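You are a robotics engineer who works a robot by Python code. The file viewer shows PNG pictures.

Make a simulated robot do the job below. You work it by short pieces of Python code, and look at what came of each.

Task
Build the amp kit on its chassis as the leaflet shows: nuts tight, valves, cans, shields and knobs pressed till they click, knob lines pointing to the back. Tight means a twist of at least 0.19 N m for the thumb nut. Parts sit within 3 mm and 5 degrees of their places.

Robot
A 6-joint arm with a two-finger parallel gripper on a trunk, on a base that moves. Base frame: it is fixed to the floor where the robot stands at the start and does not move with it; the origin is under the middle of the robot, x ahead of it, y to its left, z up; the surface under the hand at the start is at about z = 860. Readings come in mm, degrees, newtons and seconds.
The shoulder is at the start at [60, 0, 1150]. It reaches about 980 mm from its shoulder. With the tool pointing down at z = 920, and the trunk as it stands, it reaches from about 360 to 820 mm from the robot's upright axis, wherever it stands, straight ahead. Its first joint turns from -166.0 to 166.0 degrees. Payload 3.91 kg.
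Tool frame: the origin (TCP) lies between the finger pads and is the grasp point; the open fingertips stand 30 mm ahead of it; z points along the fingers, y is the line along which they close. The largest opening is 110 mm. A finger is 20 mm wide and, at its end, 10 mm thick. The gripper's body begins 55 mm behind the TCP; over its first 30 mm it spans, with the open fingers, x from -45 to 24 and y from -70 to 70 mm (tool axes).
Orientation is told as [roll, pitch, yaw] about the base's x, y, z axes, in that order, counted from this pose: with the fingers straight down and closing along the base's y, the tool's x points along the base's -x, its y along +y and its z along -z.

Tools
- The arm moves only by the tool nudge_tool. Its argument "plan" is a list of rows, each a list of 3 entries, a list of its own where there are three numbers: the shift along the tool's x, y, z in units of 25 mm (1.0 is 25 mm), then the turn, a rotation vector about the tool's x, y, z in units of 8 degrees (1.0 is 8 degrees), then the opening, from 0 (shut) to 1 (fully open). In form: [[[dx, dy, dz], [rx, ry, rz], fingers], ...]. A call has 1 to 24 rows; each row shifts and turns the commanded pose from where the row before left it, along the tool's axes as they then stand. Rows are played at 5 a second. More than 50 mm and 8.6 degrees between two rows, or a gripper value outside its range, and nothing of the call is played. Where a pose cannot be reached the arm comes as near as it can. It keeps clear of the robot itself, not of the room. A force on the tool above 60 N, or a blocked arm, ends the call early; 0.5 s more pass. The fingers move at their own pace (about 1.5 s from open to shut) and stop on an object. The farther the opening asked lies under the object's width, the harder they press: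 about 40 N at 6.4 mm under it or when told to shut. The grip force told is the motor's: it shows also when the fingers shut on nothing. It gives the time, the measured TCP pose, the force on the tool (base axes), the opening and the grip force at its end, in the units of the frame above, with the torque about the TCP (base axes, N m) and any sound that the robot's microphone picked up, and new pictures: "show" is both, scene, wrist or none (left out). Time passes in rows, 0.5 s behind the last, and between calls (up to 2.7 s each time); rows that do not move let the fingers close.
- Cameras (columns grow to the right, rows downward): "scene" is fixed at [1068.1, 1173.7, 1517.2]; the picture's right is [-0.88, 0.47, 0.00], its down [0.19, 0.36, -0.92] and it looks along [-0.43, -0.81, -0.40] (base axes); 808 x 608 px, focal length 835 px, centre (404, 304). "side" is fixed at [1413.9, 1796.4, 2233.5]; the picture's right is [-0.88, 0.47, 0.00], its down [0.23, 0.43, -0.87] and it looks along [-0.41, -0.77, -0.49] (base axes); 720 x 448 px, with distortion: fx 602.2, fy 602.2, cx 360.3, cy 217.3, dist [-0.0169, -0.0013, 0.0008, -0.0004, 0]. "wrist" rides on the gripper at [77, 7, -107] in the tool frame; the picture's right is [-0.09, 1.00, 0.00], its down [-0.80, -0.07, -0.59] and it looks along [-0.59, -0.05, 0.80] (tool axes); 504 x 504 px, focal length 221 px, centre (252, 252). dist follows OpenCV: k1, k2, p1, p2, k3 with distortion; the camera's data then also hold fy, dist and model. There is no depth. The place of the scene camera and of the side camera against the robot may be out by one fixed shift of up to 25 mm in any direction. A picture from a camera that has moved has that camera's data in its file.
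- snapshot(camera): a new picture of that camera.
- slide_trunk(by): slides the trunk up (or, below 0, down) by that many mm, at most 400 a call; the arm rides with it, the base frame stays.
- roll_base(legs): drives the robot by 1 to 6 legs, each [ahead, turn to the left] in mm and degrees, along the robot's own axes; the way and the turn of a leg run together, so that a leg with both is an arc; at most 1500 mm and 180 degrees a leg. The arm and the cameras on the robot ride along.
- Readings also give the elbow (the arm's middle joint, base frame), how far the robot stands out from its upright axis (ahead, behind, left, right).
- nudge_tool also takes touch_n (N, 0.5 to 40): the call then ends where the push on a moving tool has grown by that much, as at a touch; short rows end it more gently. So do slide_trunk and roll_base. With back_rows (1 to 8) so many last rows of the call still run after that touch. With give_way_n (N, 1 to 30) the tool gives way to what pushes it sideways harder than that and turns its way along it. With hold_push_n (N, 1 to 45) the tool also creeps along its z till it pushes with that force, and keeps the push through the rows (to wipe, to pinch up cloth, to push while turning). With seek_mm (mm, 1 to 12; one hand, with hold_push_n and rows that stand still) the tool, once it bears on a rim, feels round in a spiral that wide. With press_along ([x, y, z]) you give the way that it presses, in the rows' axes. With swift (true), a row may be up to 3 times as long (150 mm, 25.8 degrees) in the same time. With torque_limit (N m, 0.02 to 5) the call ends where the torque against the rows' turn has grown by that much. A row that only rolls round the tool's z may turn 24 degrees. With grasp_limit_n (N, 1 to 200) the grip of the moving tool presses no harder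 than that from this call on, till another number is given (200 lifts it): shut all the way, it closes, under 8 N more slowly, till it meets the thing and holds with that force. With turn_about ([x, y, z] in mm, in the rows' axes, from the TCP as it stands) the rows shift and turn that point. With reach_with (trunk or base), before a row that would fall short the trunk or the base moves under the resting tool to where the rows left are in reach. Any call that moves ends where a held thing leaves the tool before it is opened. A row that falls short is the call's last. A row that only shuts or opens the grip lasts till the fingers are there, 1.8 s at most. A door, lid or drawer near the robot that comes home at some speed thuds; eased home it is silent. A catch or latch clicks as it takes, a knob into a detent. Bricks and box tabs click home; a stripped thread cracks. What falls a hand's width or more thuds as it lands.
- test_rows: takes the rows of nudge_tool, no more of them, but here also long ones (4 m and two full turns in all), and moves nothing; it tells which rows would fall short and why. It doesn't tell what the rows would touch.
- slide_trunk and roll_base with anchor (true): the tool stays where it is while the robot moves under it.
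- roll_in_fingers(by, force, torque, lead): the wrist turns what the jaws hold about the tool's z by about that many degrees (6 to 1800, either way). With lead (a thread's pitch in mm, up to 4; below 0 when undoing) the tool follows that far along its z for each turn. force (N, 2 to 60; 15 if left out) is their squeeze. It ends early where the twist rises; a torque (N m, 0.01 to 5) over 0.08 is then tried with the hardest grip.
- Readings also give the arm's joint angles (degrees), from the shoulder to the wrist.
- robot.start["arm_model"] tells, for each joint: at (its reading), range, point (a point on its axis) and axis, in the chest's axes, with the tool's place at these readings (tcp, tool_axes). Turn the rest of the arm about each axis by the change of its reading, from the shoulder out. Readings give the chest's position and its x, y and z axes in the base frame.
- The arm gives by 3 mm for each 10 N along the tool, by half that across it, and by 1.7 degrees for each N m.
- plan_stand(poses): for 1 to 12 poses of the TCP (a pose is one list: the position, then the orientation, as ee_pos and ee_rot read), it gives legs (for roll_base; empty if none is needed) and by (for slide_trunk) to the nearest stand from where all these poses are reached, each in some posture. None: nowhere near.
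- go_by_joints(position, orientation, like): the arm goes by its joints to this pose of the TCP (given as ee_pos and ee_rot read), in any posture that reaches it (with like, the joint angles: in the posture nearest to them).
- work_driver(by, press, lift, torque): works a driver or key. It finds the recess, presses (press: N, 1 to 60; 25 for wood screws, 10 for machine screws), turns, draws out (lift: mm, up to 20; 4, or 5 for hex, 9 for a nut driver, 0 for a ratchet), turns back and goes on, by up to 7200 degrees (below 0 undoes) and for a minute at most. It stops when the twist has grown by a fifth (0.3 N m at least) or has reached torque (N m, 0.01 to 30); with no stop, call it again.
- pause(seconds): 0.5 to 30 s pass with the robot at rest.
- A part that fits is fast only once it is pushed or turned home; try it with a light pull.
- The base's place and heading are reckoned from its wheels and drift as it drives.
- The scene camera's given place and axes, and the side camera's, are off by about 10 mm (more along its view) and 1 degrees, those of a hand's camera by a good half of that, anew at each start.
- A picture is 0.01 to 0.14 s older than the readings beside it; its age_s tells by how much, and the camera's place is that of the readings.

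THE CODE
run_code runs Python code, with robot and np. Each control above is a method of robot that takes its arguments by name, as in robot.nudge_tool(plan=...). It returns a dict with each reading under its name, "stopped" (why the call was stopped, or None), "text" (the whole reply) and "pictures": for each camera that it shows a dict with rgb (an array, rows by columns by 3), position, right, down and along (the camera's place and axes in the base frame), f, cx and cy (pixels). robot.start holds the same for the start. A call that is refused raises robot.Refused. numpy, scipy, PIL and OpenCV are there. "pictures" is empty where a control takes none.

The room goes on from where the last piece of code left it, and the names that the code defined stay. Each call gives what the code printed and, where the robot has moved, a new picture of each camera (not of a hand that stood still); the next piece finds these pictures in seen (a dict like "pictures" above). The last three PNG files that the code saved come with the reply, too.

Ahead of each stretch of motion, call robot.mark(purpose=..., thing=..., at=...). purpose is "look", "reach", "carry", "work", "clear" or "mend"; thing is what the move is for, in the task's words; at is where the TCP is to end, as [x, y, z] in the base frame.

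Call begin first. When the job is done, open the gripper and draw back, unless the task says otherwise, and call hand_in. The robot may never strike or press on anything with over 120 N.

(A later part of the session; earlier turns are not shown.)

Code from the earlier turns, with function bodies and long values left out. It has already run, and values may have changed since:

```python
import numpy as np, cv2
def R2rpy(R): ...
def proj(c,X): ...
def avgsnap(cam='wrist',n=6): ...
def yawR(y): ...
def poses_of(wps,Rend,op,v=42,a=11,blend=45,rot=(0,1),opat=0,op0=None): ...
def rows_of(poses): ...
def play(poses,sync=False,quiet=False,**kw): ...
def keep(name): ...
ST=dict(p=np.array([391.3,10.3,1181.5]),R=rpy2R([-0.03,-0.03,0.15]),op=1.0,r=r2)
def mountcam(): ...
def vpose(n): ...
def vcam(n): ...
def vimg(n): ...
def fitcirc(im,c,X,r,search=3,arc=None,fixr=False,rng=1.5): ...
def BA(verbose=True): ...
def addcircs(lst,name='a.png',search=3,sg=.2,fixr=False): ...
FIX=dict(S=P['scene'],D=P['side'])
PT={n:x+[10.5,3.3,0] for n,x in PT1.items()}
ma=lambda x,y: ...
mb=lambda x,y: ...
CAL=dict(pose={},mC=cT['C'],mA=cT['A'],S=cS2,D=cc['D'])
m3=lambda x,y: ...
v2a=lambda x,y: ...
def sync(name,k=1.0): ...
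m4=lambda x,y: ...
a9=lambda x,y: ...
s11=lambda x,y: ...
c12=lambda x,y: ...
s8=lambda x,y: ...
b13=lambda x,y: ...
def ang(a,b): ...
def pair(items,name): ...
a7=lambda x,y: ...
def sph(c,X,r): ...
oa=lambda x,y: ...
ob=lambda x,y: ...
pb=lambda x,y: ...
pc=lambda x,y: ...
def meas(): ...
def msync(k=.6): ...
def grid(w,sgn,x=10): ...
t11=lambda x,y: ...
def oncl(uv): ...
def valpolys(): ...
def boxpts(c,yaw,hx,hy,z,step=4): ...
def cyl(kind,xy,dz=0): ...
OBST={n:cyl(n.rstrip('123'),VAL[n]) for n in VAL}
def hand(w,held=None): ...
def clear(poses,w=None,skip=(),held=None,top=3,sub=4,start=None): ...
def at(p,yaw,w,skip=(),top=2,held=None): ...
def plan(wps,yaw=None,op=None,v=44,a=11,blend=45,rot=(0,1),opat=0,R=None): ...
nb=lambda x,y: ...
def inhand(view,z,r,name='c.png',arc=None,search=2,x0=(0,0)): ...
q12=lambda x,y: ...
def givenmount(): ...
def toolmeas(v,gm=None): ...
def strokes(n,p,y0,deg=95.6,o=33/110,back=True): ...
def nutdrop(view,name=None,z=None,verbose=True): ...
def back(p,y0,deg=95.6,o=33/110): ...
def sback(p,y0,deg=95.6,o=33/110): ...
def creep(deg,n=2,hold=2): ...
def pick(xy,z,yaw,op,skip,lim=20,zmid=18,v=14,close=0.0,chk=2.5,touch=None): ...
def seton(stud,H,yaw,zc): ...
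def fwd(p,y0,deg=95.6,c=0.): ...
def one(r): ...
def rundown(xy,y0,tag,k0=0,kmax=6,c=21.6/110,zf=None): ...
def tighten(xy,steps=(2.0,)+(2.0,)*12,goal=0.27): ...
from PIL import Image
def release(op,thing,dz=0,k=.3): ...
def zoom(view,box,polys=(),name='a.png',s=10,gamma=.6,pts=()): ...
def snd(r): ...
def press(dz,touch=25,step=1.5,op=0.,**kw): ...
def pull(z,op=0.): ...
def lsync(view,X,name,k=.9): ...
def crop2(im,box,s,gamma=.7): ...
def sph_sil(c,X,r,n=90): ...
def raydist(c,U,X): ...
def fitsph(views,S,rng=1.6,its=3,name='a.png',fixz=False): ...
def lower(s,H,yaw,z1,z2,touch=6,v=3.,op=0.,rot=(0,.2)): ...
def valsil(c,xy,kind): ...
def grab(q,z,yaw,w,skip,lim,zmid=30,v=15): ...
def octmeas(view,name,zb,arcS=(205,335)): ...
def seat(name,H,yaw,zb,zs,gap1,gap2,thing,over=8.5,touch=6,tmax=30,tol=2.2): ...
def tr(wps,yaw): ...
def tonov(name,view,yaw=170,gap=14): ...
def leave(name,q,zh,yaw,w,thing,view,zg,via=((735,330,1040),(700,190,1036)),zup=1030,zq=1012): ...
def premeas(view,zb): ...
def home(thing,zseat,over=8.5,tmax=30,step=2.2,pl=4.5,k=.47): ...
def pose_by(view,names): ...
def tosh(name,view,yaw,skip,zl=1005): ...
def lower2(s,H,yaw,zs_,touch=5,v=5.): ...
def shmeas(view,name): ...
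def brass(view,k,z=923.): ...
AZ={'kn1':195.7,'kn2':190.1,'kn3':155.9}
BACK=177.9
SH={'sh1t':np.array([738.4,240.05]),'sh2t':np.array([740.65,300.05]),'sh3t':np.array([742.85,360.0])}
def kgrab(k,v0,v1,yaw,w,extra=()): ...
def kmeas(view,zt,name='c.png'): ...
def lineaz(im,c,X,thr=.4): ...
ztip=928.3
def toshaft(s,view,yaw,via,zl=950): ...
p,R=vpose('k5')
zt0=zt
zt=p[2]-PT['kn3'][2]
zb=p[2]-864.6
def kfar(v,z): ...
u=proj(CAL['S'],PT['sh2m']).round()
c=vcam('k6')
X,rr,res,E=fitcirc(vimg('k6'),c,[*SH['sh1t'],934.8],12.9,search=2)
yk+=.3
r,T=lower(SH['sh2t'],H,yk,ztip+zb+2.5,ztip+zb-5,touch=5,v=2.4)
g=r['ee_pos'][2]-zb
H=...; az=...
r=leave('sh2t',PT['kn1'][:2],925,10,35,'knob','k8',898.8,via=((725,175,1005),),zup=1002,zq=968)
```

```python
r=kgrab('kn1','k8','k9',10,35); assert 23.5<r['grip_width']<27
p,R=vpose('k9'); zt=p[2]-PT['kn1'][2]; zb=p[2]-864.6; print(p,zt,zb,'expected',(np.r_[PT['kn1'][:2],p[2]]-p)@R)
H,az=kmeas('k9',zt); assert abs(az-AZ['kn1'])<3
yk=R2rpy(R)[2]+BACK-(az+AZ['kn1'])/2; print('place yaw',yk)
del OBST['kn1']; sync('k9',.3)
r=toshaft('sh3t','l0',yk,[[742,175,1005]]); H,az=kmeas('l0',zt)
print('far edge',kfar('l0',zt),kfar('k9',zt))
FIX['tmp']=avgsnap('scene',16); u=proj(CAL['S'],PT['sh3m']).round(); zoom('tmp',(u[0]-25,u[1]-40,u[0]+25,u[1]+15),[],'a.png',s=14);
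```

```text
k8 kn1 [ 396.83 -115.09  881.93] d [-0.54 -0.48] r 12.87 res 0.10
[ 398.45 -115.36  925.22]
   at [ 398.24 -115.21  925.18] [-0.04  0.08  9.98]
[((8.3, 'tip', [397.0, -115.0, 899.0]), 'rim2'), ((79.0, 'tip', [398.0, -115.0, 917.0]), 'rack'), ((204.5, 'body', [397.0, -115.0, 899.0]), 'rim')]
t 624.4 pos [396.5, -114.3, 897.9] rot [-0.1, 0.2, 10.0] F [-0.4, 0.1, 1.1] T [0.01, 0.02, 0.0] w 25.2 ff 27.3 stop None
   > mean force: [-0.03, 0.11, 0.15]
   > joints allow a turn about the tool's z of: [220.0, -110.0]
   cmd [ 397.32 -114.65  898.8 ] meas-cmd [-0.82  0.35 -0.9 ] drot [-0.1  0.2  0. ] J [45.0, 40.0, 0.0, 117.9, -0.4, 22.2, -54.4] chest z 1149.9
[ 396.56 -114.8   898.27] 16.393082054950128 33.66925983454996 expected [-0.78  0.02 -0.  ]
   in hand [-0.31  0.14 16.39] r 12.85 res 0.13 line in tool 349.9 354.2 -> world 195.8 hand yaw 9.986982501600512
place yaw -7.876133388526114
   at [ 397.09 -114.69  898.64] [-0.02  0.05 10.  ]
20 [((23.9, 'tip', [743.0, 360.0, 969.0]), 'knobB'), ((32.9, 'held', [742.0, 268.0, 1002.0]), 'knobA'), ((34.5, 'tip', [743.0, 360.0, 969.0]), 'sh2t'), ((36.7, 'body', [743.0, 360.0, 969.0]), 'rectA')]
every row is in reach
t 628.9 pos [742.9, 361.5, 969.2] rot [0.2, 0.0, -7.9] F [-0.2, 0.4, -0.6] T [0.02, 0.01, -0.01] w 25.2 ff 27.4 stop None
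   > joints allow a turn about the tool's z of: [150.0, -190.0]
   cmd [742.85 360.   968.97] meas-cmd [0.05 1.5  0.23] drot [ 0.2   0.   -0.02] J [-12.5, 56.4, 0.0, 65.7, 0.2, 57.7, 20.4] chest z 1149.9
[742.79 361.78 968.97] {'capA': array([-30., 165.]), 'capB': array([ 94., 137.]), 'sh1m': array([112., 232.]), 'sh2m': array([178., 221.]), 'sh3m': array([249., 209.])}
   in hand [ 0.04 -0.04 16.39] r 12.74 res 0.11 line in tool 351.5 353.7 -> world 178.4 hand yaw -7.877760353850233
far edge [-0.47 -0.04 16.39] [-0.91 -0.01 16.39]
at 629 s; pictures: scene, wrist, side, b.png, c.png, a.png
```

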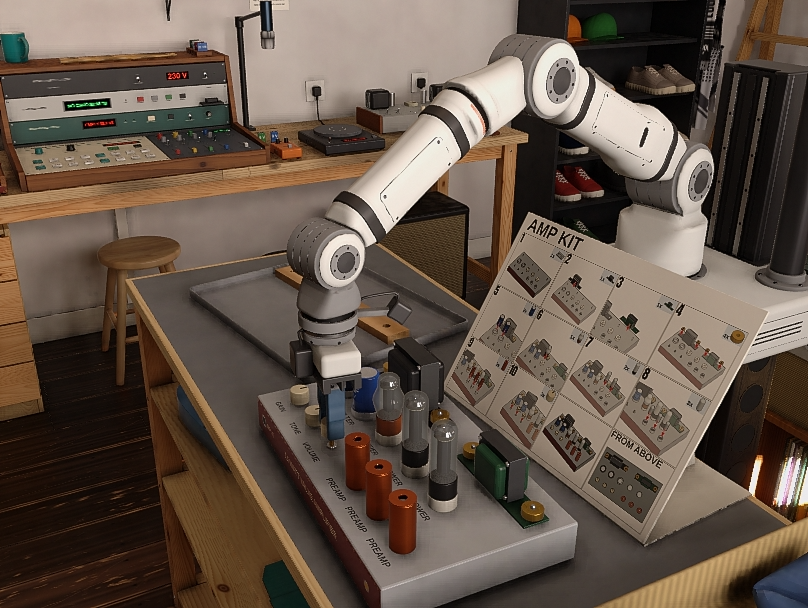

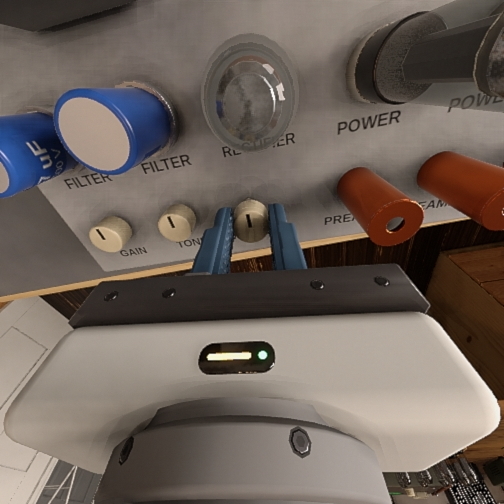

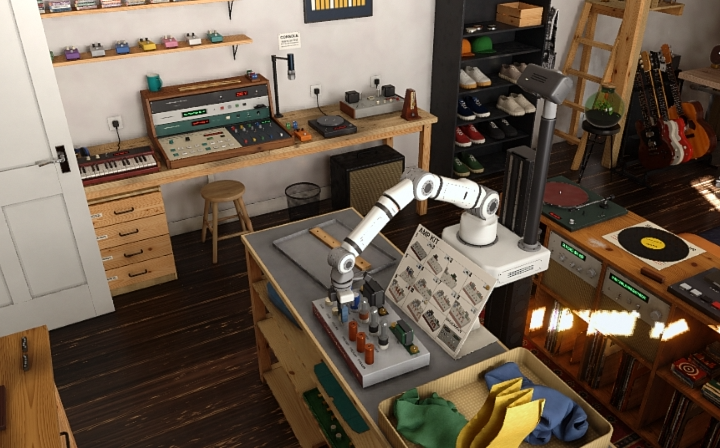

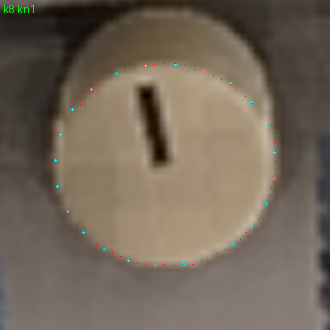

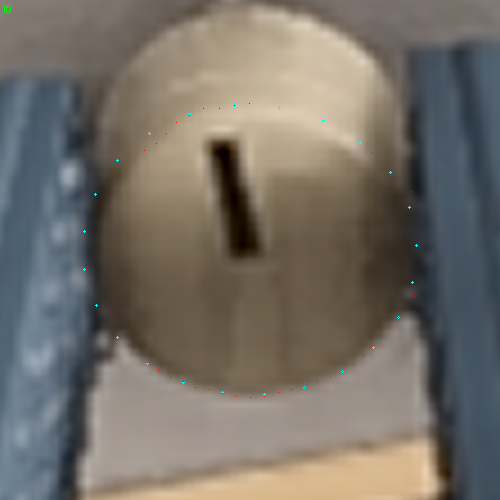

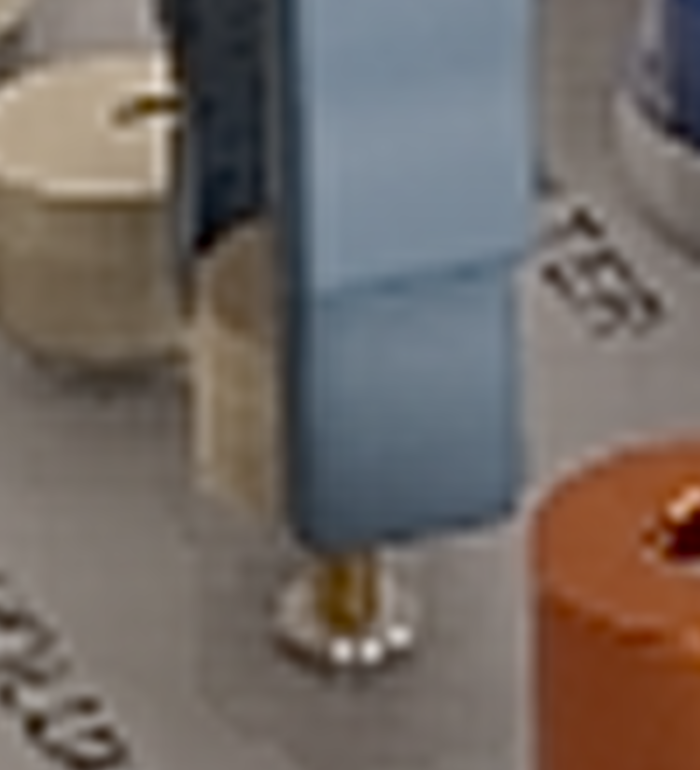

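```python
addcircs([('l0','capB')],'b.png',search=2); BA(False); print(vpose('l0')[0],R2rpy(vpose('l0')[1]))
c=vcam('l0'); dd=[]
for s_ in('sh1t','sh2t'):
    X,rr,res,E=fitcirc(vimg('l0'),c,[*SH[s_],934.8],12.9,search=2); print(s_,X[:2]-SH[s_],rr,lineaz(vimg('l0'),c,X)[:2])
X,rr,res,E=fitcirc(vimg('l0'),c,[*PT['nov1'][:2],975.8],14.5,search=2); print('shield',X[:2]-PT['nov1'][:2],rr)
sync('l0',.85); H=np.array([-.25,0,zb]); yk-=.2
r,T=lower(SH['sh3t'],H,yk,ztip+zb+2.5,ztip+zb-5,touch=5,v=2.4); g=r['ee_pos'][2]-zb; print('knob bottom',g)
if r['stopped']: ST['p']=np.array([T[0],T[1],r['ee_pos'][2]-.45*r['contact_force'][2]]); ST['R']=yawR(yk)
elif g<925 and r['contact_force'][2]<3:
    r=home('knob',917.3+zb,over=7,tmax=20,step=1.8,pl=4.5,k=.54); keep('l1'); H,az=kmeas('l1',zt)
```

```text
l0 capB [669.16 308.62 976.7 ] d [0.12 0.76] r 14.49 res 0.04
[742.65 361.33 969.24] [ 0.21 -0.   -7.87]
sh1t [-0.08  0.63] 12.667476353922112 (np.float64(191.13340669986565), np.float64(178.8344580698499))
sh2t [-0.13  0.29] 12.677125520611819 (np.float64(185.7993341214604), np.float64(178.70745810309714))
shield [ 0.38 -0.65] 14.431146576579396
   at [742.68 361.13 969.2 ] [ 0.18 -0.   -7.87]
t 630.7 pos [742.6, 359.9, 956.5] rot [0.2, 0.0, -7.9] F [-0.5, 0.5, 0.7] T [-0.01, -0.01, 0.0] w 25.2 ff 27.6 stop None
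   > joints allow a turn about the tool's z of: [150.0, -190.0]
   cmd [742.6  360.04 956.97] meas-cmd [-0.   -0.14 -0.47] drot [0.2  0.   0.18] J [-12.3, 57.4, 0.0, 65.9, 0.2, 56.6, 20.2] chest z 1149.8
   target [742.6  360.04] []
knob bottom 922.83074016545
  t 632.4 pos [742.7, 359.7, 951.3] [0.0, -0.2, -7.8] F [-0.3, 1.6, 11.3] T [0.11, 0.1, -0.02] w 25.2  ['heard: snap']
   gap 0.3
  pull t 633.5 pos [742.8, 359.7, 951.3] cmd z 952.5 F [0.9, 3.1, -3.5] w 25.2  ['mean force: [0.79, 2.19, -2.88]']
   in hand [-0.34  0.57 16.39] r 12.94 res 0.26 line in tool 345.7 353.9 -> world 178.4 hand yaw -7.787199583802982
at 634 s; pictures: scene, wrist, side, b.png, c.png
```

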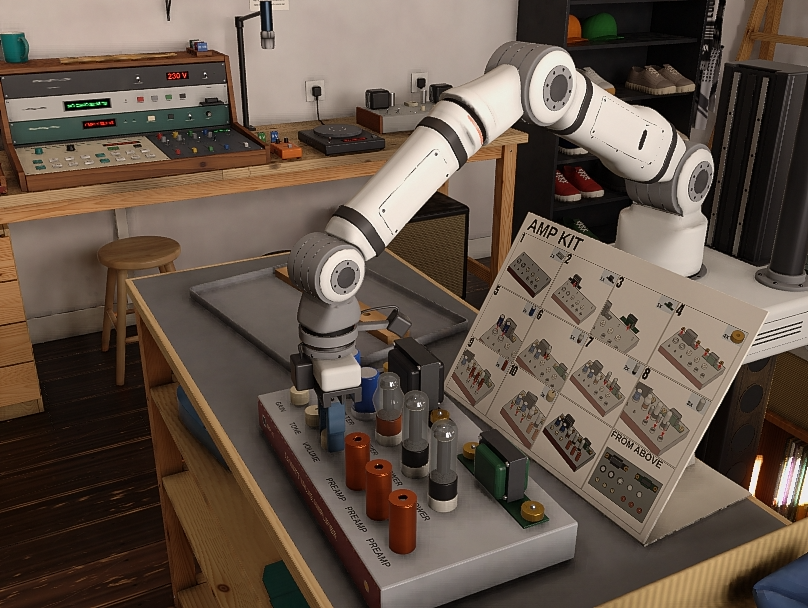

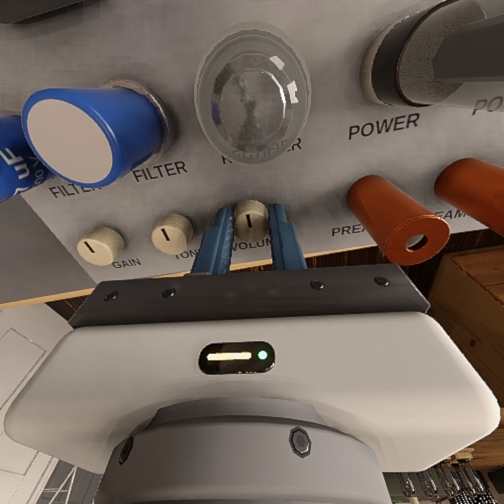

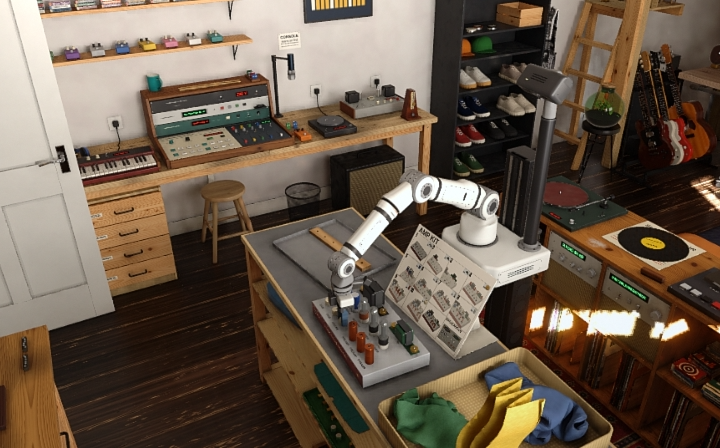

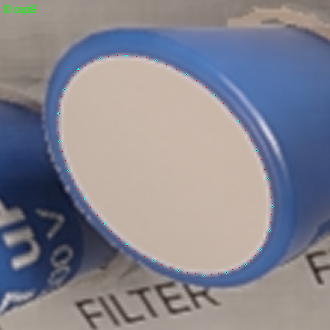

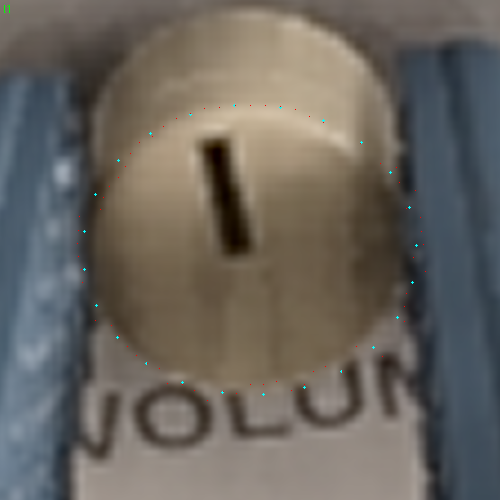

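```python
r=release(36/110,'knob',dz=-1,k=.3)
OBST['knobC']=np.array([[*SH['sh3t'],13,936.]])
p0=ST['p'].copy(); end=[690,335,1180]
robot.mark(purpose='clear',thing='amp kit',at=[float(x) for x in end])
ps=poses_of([[p0[0],p0[1],1090],end],ST['R'],36/110,v=40,a=9,blend=35)
ps=[(p,R,36/110 if p[2]<1045 else .8) for p,R,o in ps]
cl=clear(ps,skip=('sh3t',),top=4); print(len(ps),cl); t=robot.test_rows(plan=rows_of(ps))['text']; print(t); assert cl[0][0][0]>3.5 and 'every row' in t
r=play(ps); keep('z0')
FIX['tmp']=avgsnap('scene',16); zoom('tmp',(245,320,590,608),[],'a.png',s=3.6,gamma=.8)
zoom('z0',(0,0,504,290),[],'b.png',s=2.8,gamma=.8);
```

```text
t 634.5 pos [743.0, 358.3, 953.0] yaw [0.1, 0.1, -7.9] F [-0.3, -0.9, -0.3] Tz 0.0 w 36.2 ff 0.1  []
   cmd [742.6  360.04 951.5 ] [ 0.    0.   -8.08]
   meas [742.64 358.66 952.22] [ 0.08  0.08 -7.89] err [ 0.03 -1.38  0.72]
11 [((4.6, 'tip', [743.0, 360.0, 963.0]), 'knobC'), ((18.3, 'tip', [743.0, 360.0, 966.0]), 'knobB'), ((27.1, 'tip', [743.0, 360.0, 1029.0]), 'shieldA'), ((28.1, 'tip', [743.0, 360.0, 953.0]), 'sh2t')]
every row is in reach
t 637.1 pos [688.8, 334.5, 1180.9] rot [-0.3, 0.0, -7.9] F [-0.2, 0.1, -0.4] T [-0.01, 0.05, 0.0] w 87.8 ff 0.0 stop None
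   > joints allow a turn about the tool's z of: [150.0, -190.0]
   cmd [ 690.  335. 1180.] meas-cmd [-1.2 -0.5  0.9] drot [-0.32 -0.02  0.12] J [-11.4, 35.9, 0.0, 70.2, -0.3, 74.0, 19.5] chest z 1149.7
at 637 s; pictures: scene, wrist, side, a.png, b.png
```

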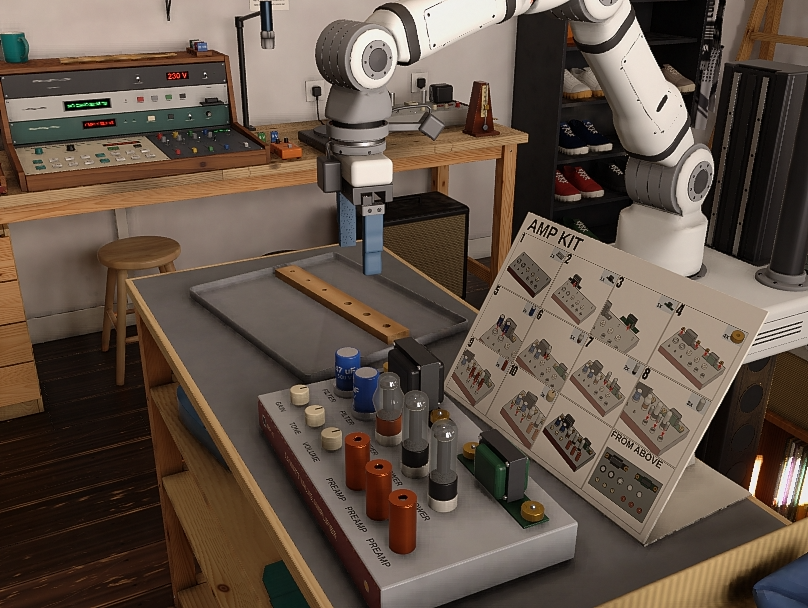

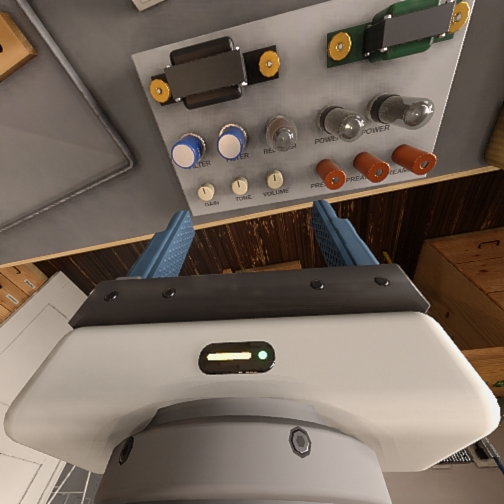

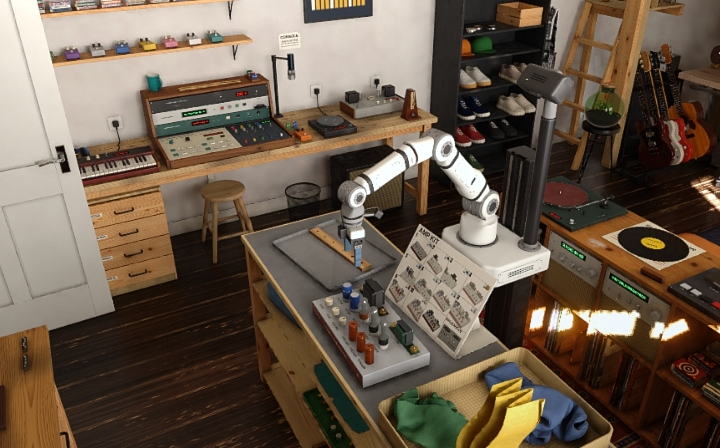

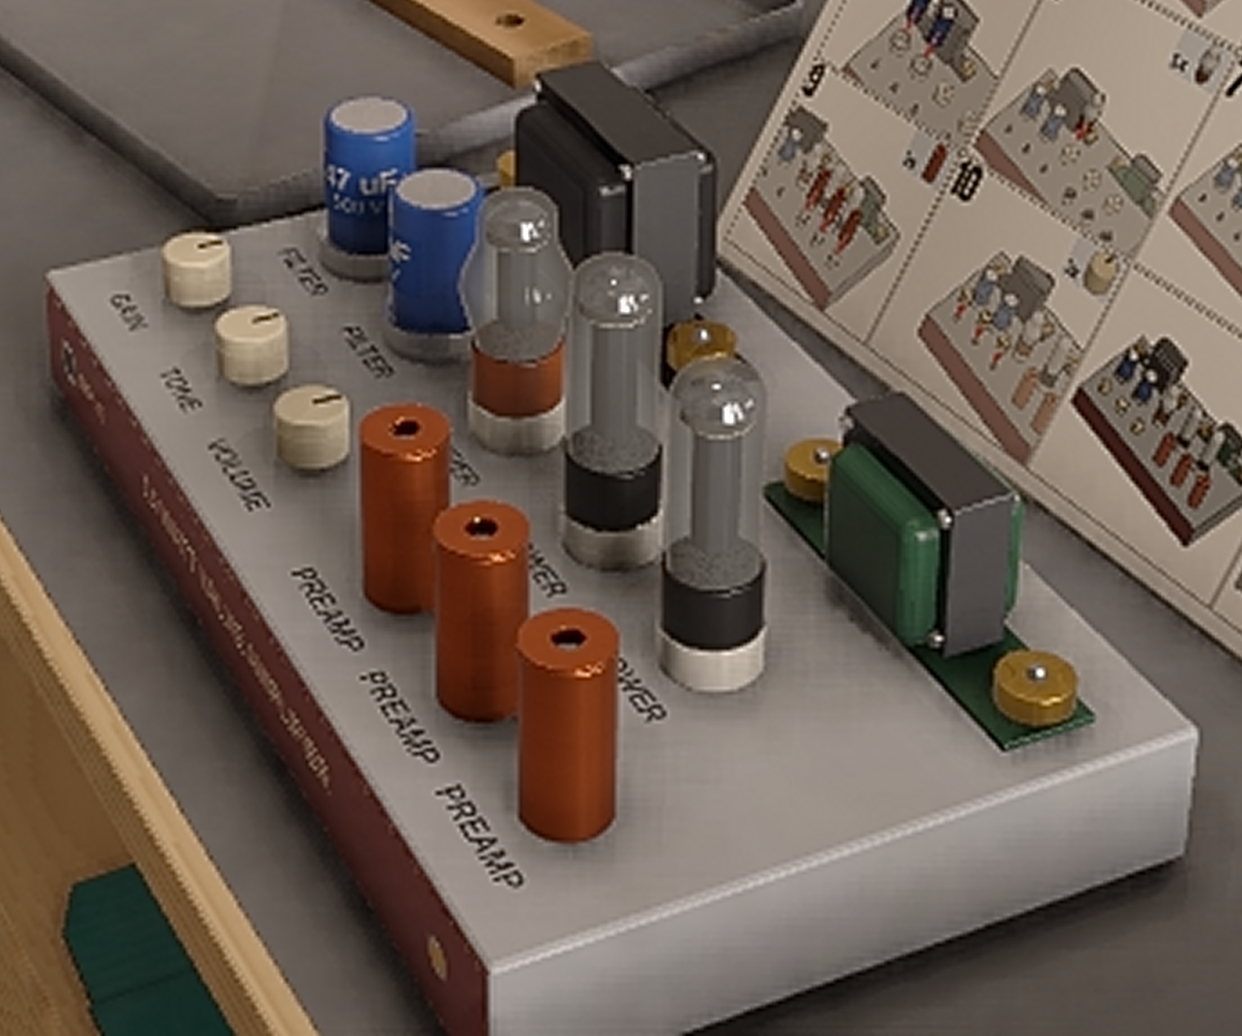

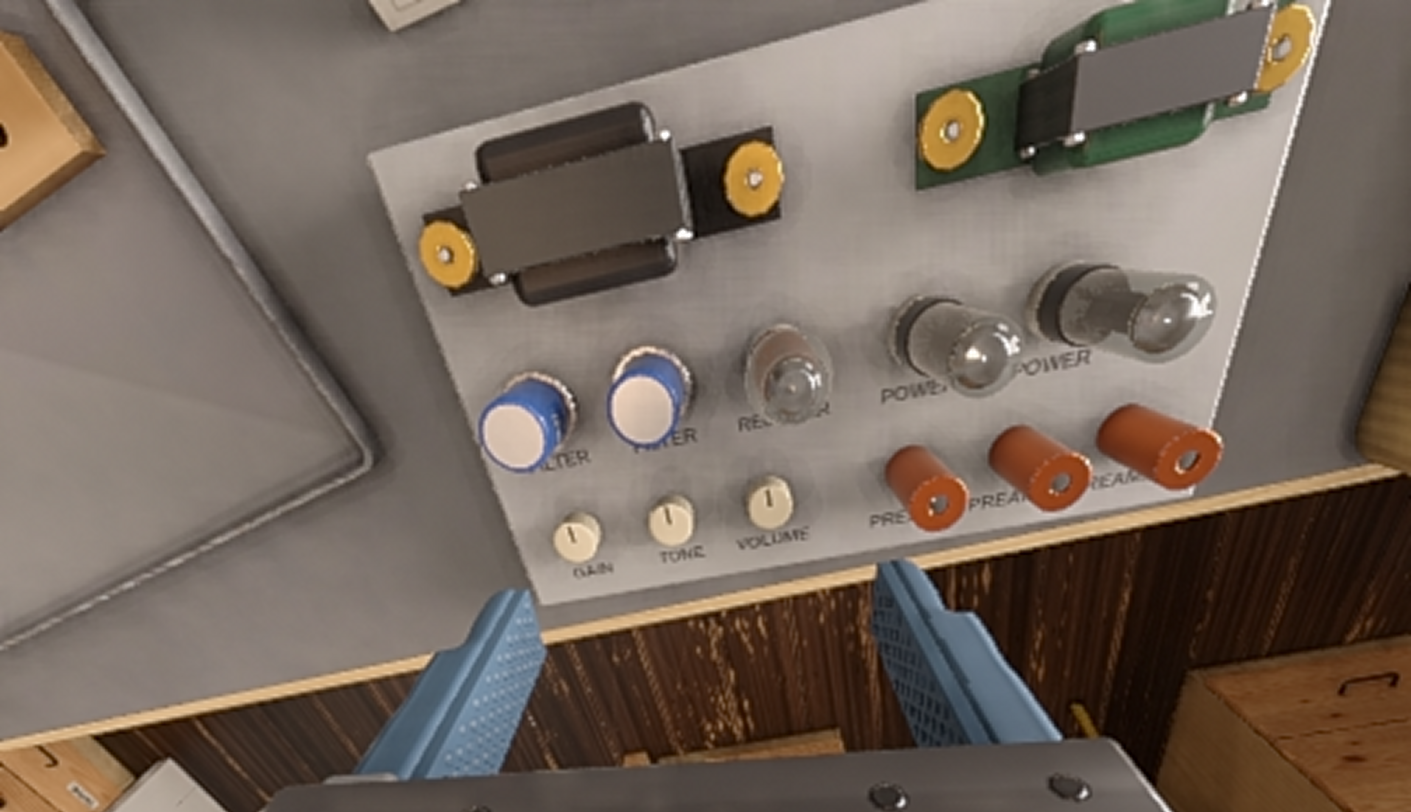

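```python
c=vcam('z0'); im=vimg('z0')
for n,xy,z,r_ in [('knob1',SH['sh1t'],934.8,12.9),('knob2',SH['sh2t'],934.8,12.9),('knob3',SH['sh3t'],934.8,12.9),('can1',PT['cl1'],976.6,14.65),('can2',PT['cl2'],976.6,14.65),('shield1',PT['nov1'],975.8,14.5),('shield2',PT['nov2'],975.8,14.5),('shield3',PT['nov3'],975.8,14.5),('nut1',PT['st1t'],930.9,12.7),('nut2',PT['st2t'],930.9,12.7),('nut3',PT['st3t'],930.9,12.7)]:
    X,rr,res,E=fitcirc(im,c,[xy[0],xy[1],z],r_,search=2.5); print(n,(X[:2]-xy[:2]).round(1),round(rr,1),np.round(lineaz(im,c,X)[1],1) if 'knob' in n else '')
zoom('e2',(405,140,504,245),[],'a.png',s=9,gamma=.8)
s0=vimg('S'); s1=vimg('tmp'); d=np.abs(s1-s0*np.median(s1/np.maximum(s0,1))).mean(2)
Image.fromarray(np.clip(d*4,0,255).astype(np.uint8)).save('b.png')
```

```text
knob1 [-0.2  0.1] 12.7 179.5
knob2 [-0.3  0.1] 12.9 177.1
knob3 [-0.1 -0.2] 12.9 180.2
can1 [-0.3 -0.6] 14.7 
can2 [-0.4 -0.7] 14.8 
shield1 [ 0.1 -1.5] 14.1 
shield2 [ 0.6 -1.2] 13.9 
shield3 [ 0.5 -1.4] 13.9 
nut1 [-0.4 -0.8] 12.6 
nut2 [-0.1 -1.1] 12.8 
nut3 [-0.1 -0.4] 12.8
at 637 s; pictures: a.png, b.png
```

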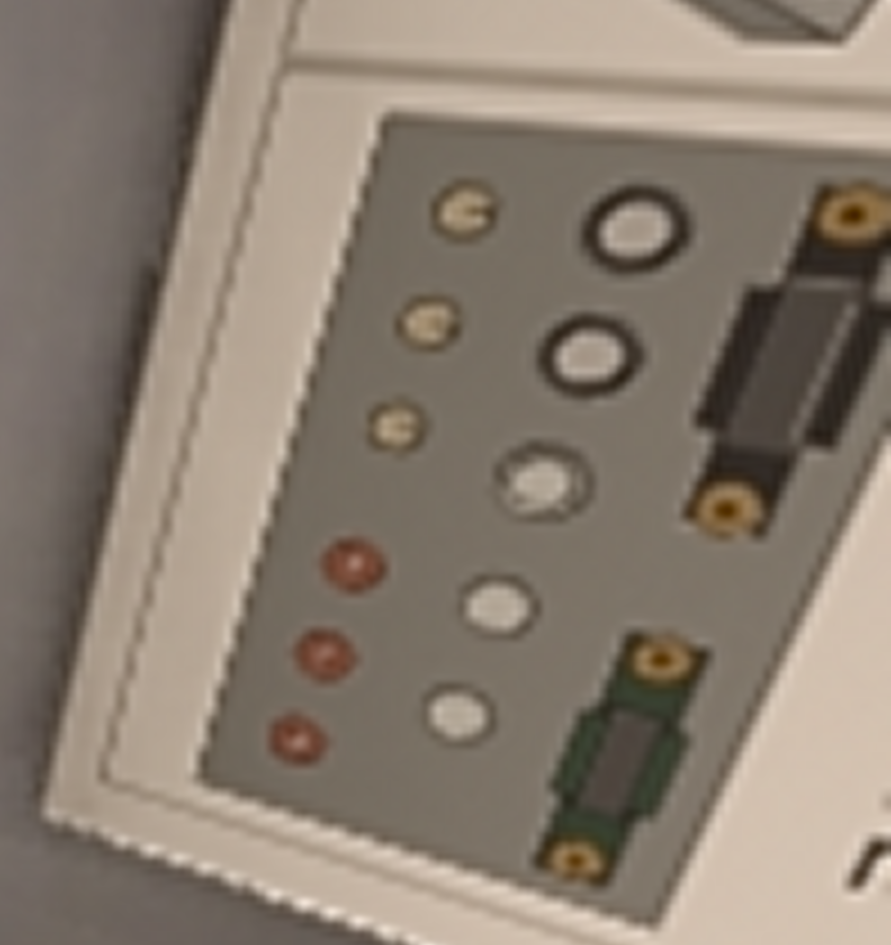

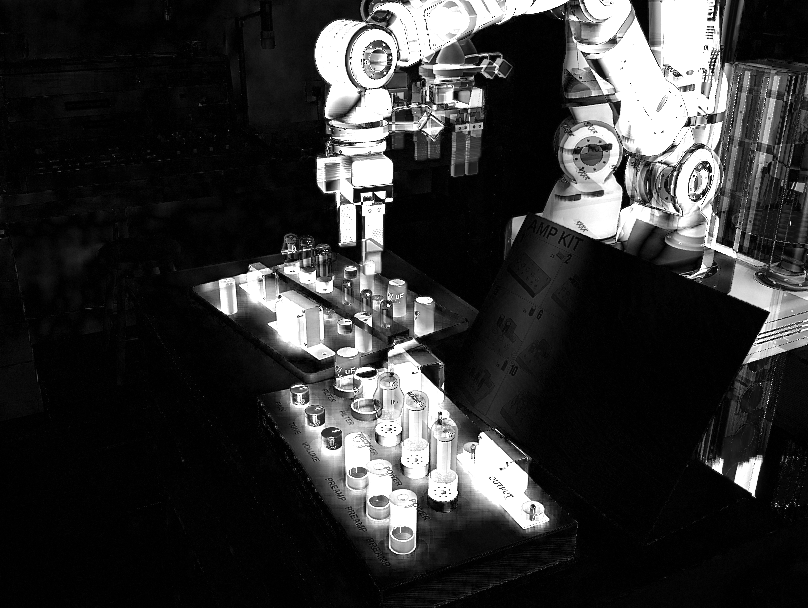

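Request:
hand_in()

```text
Handed in.
```

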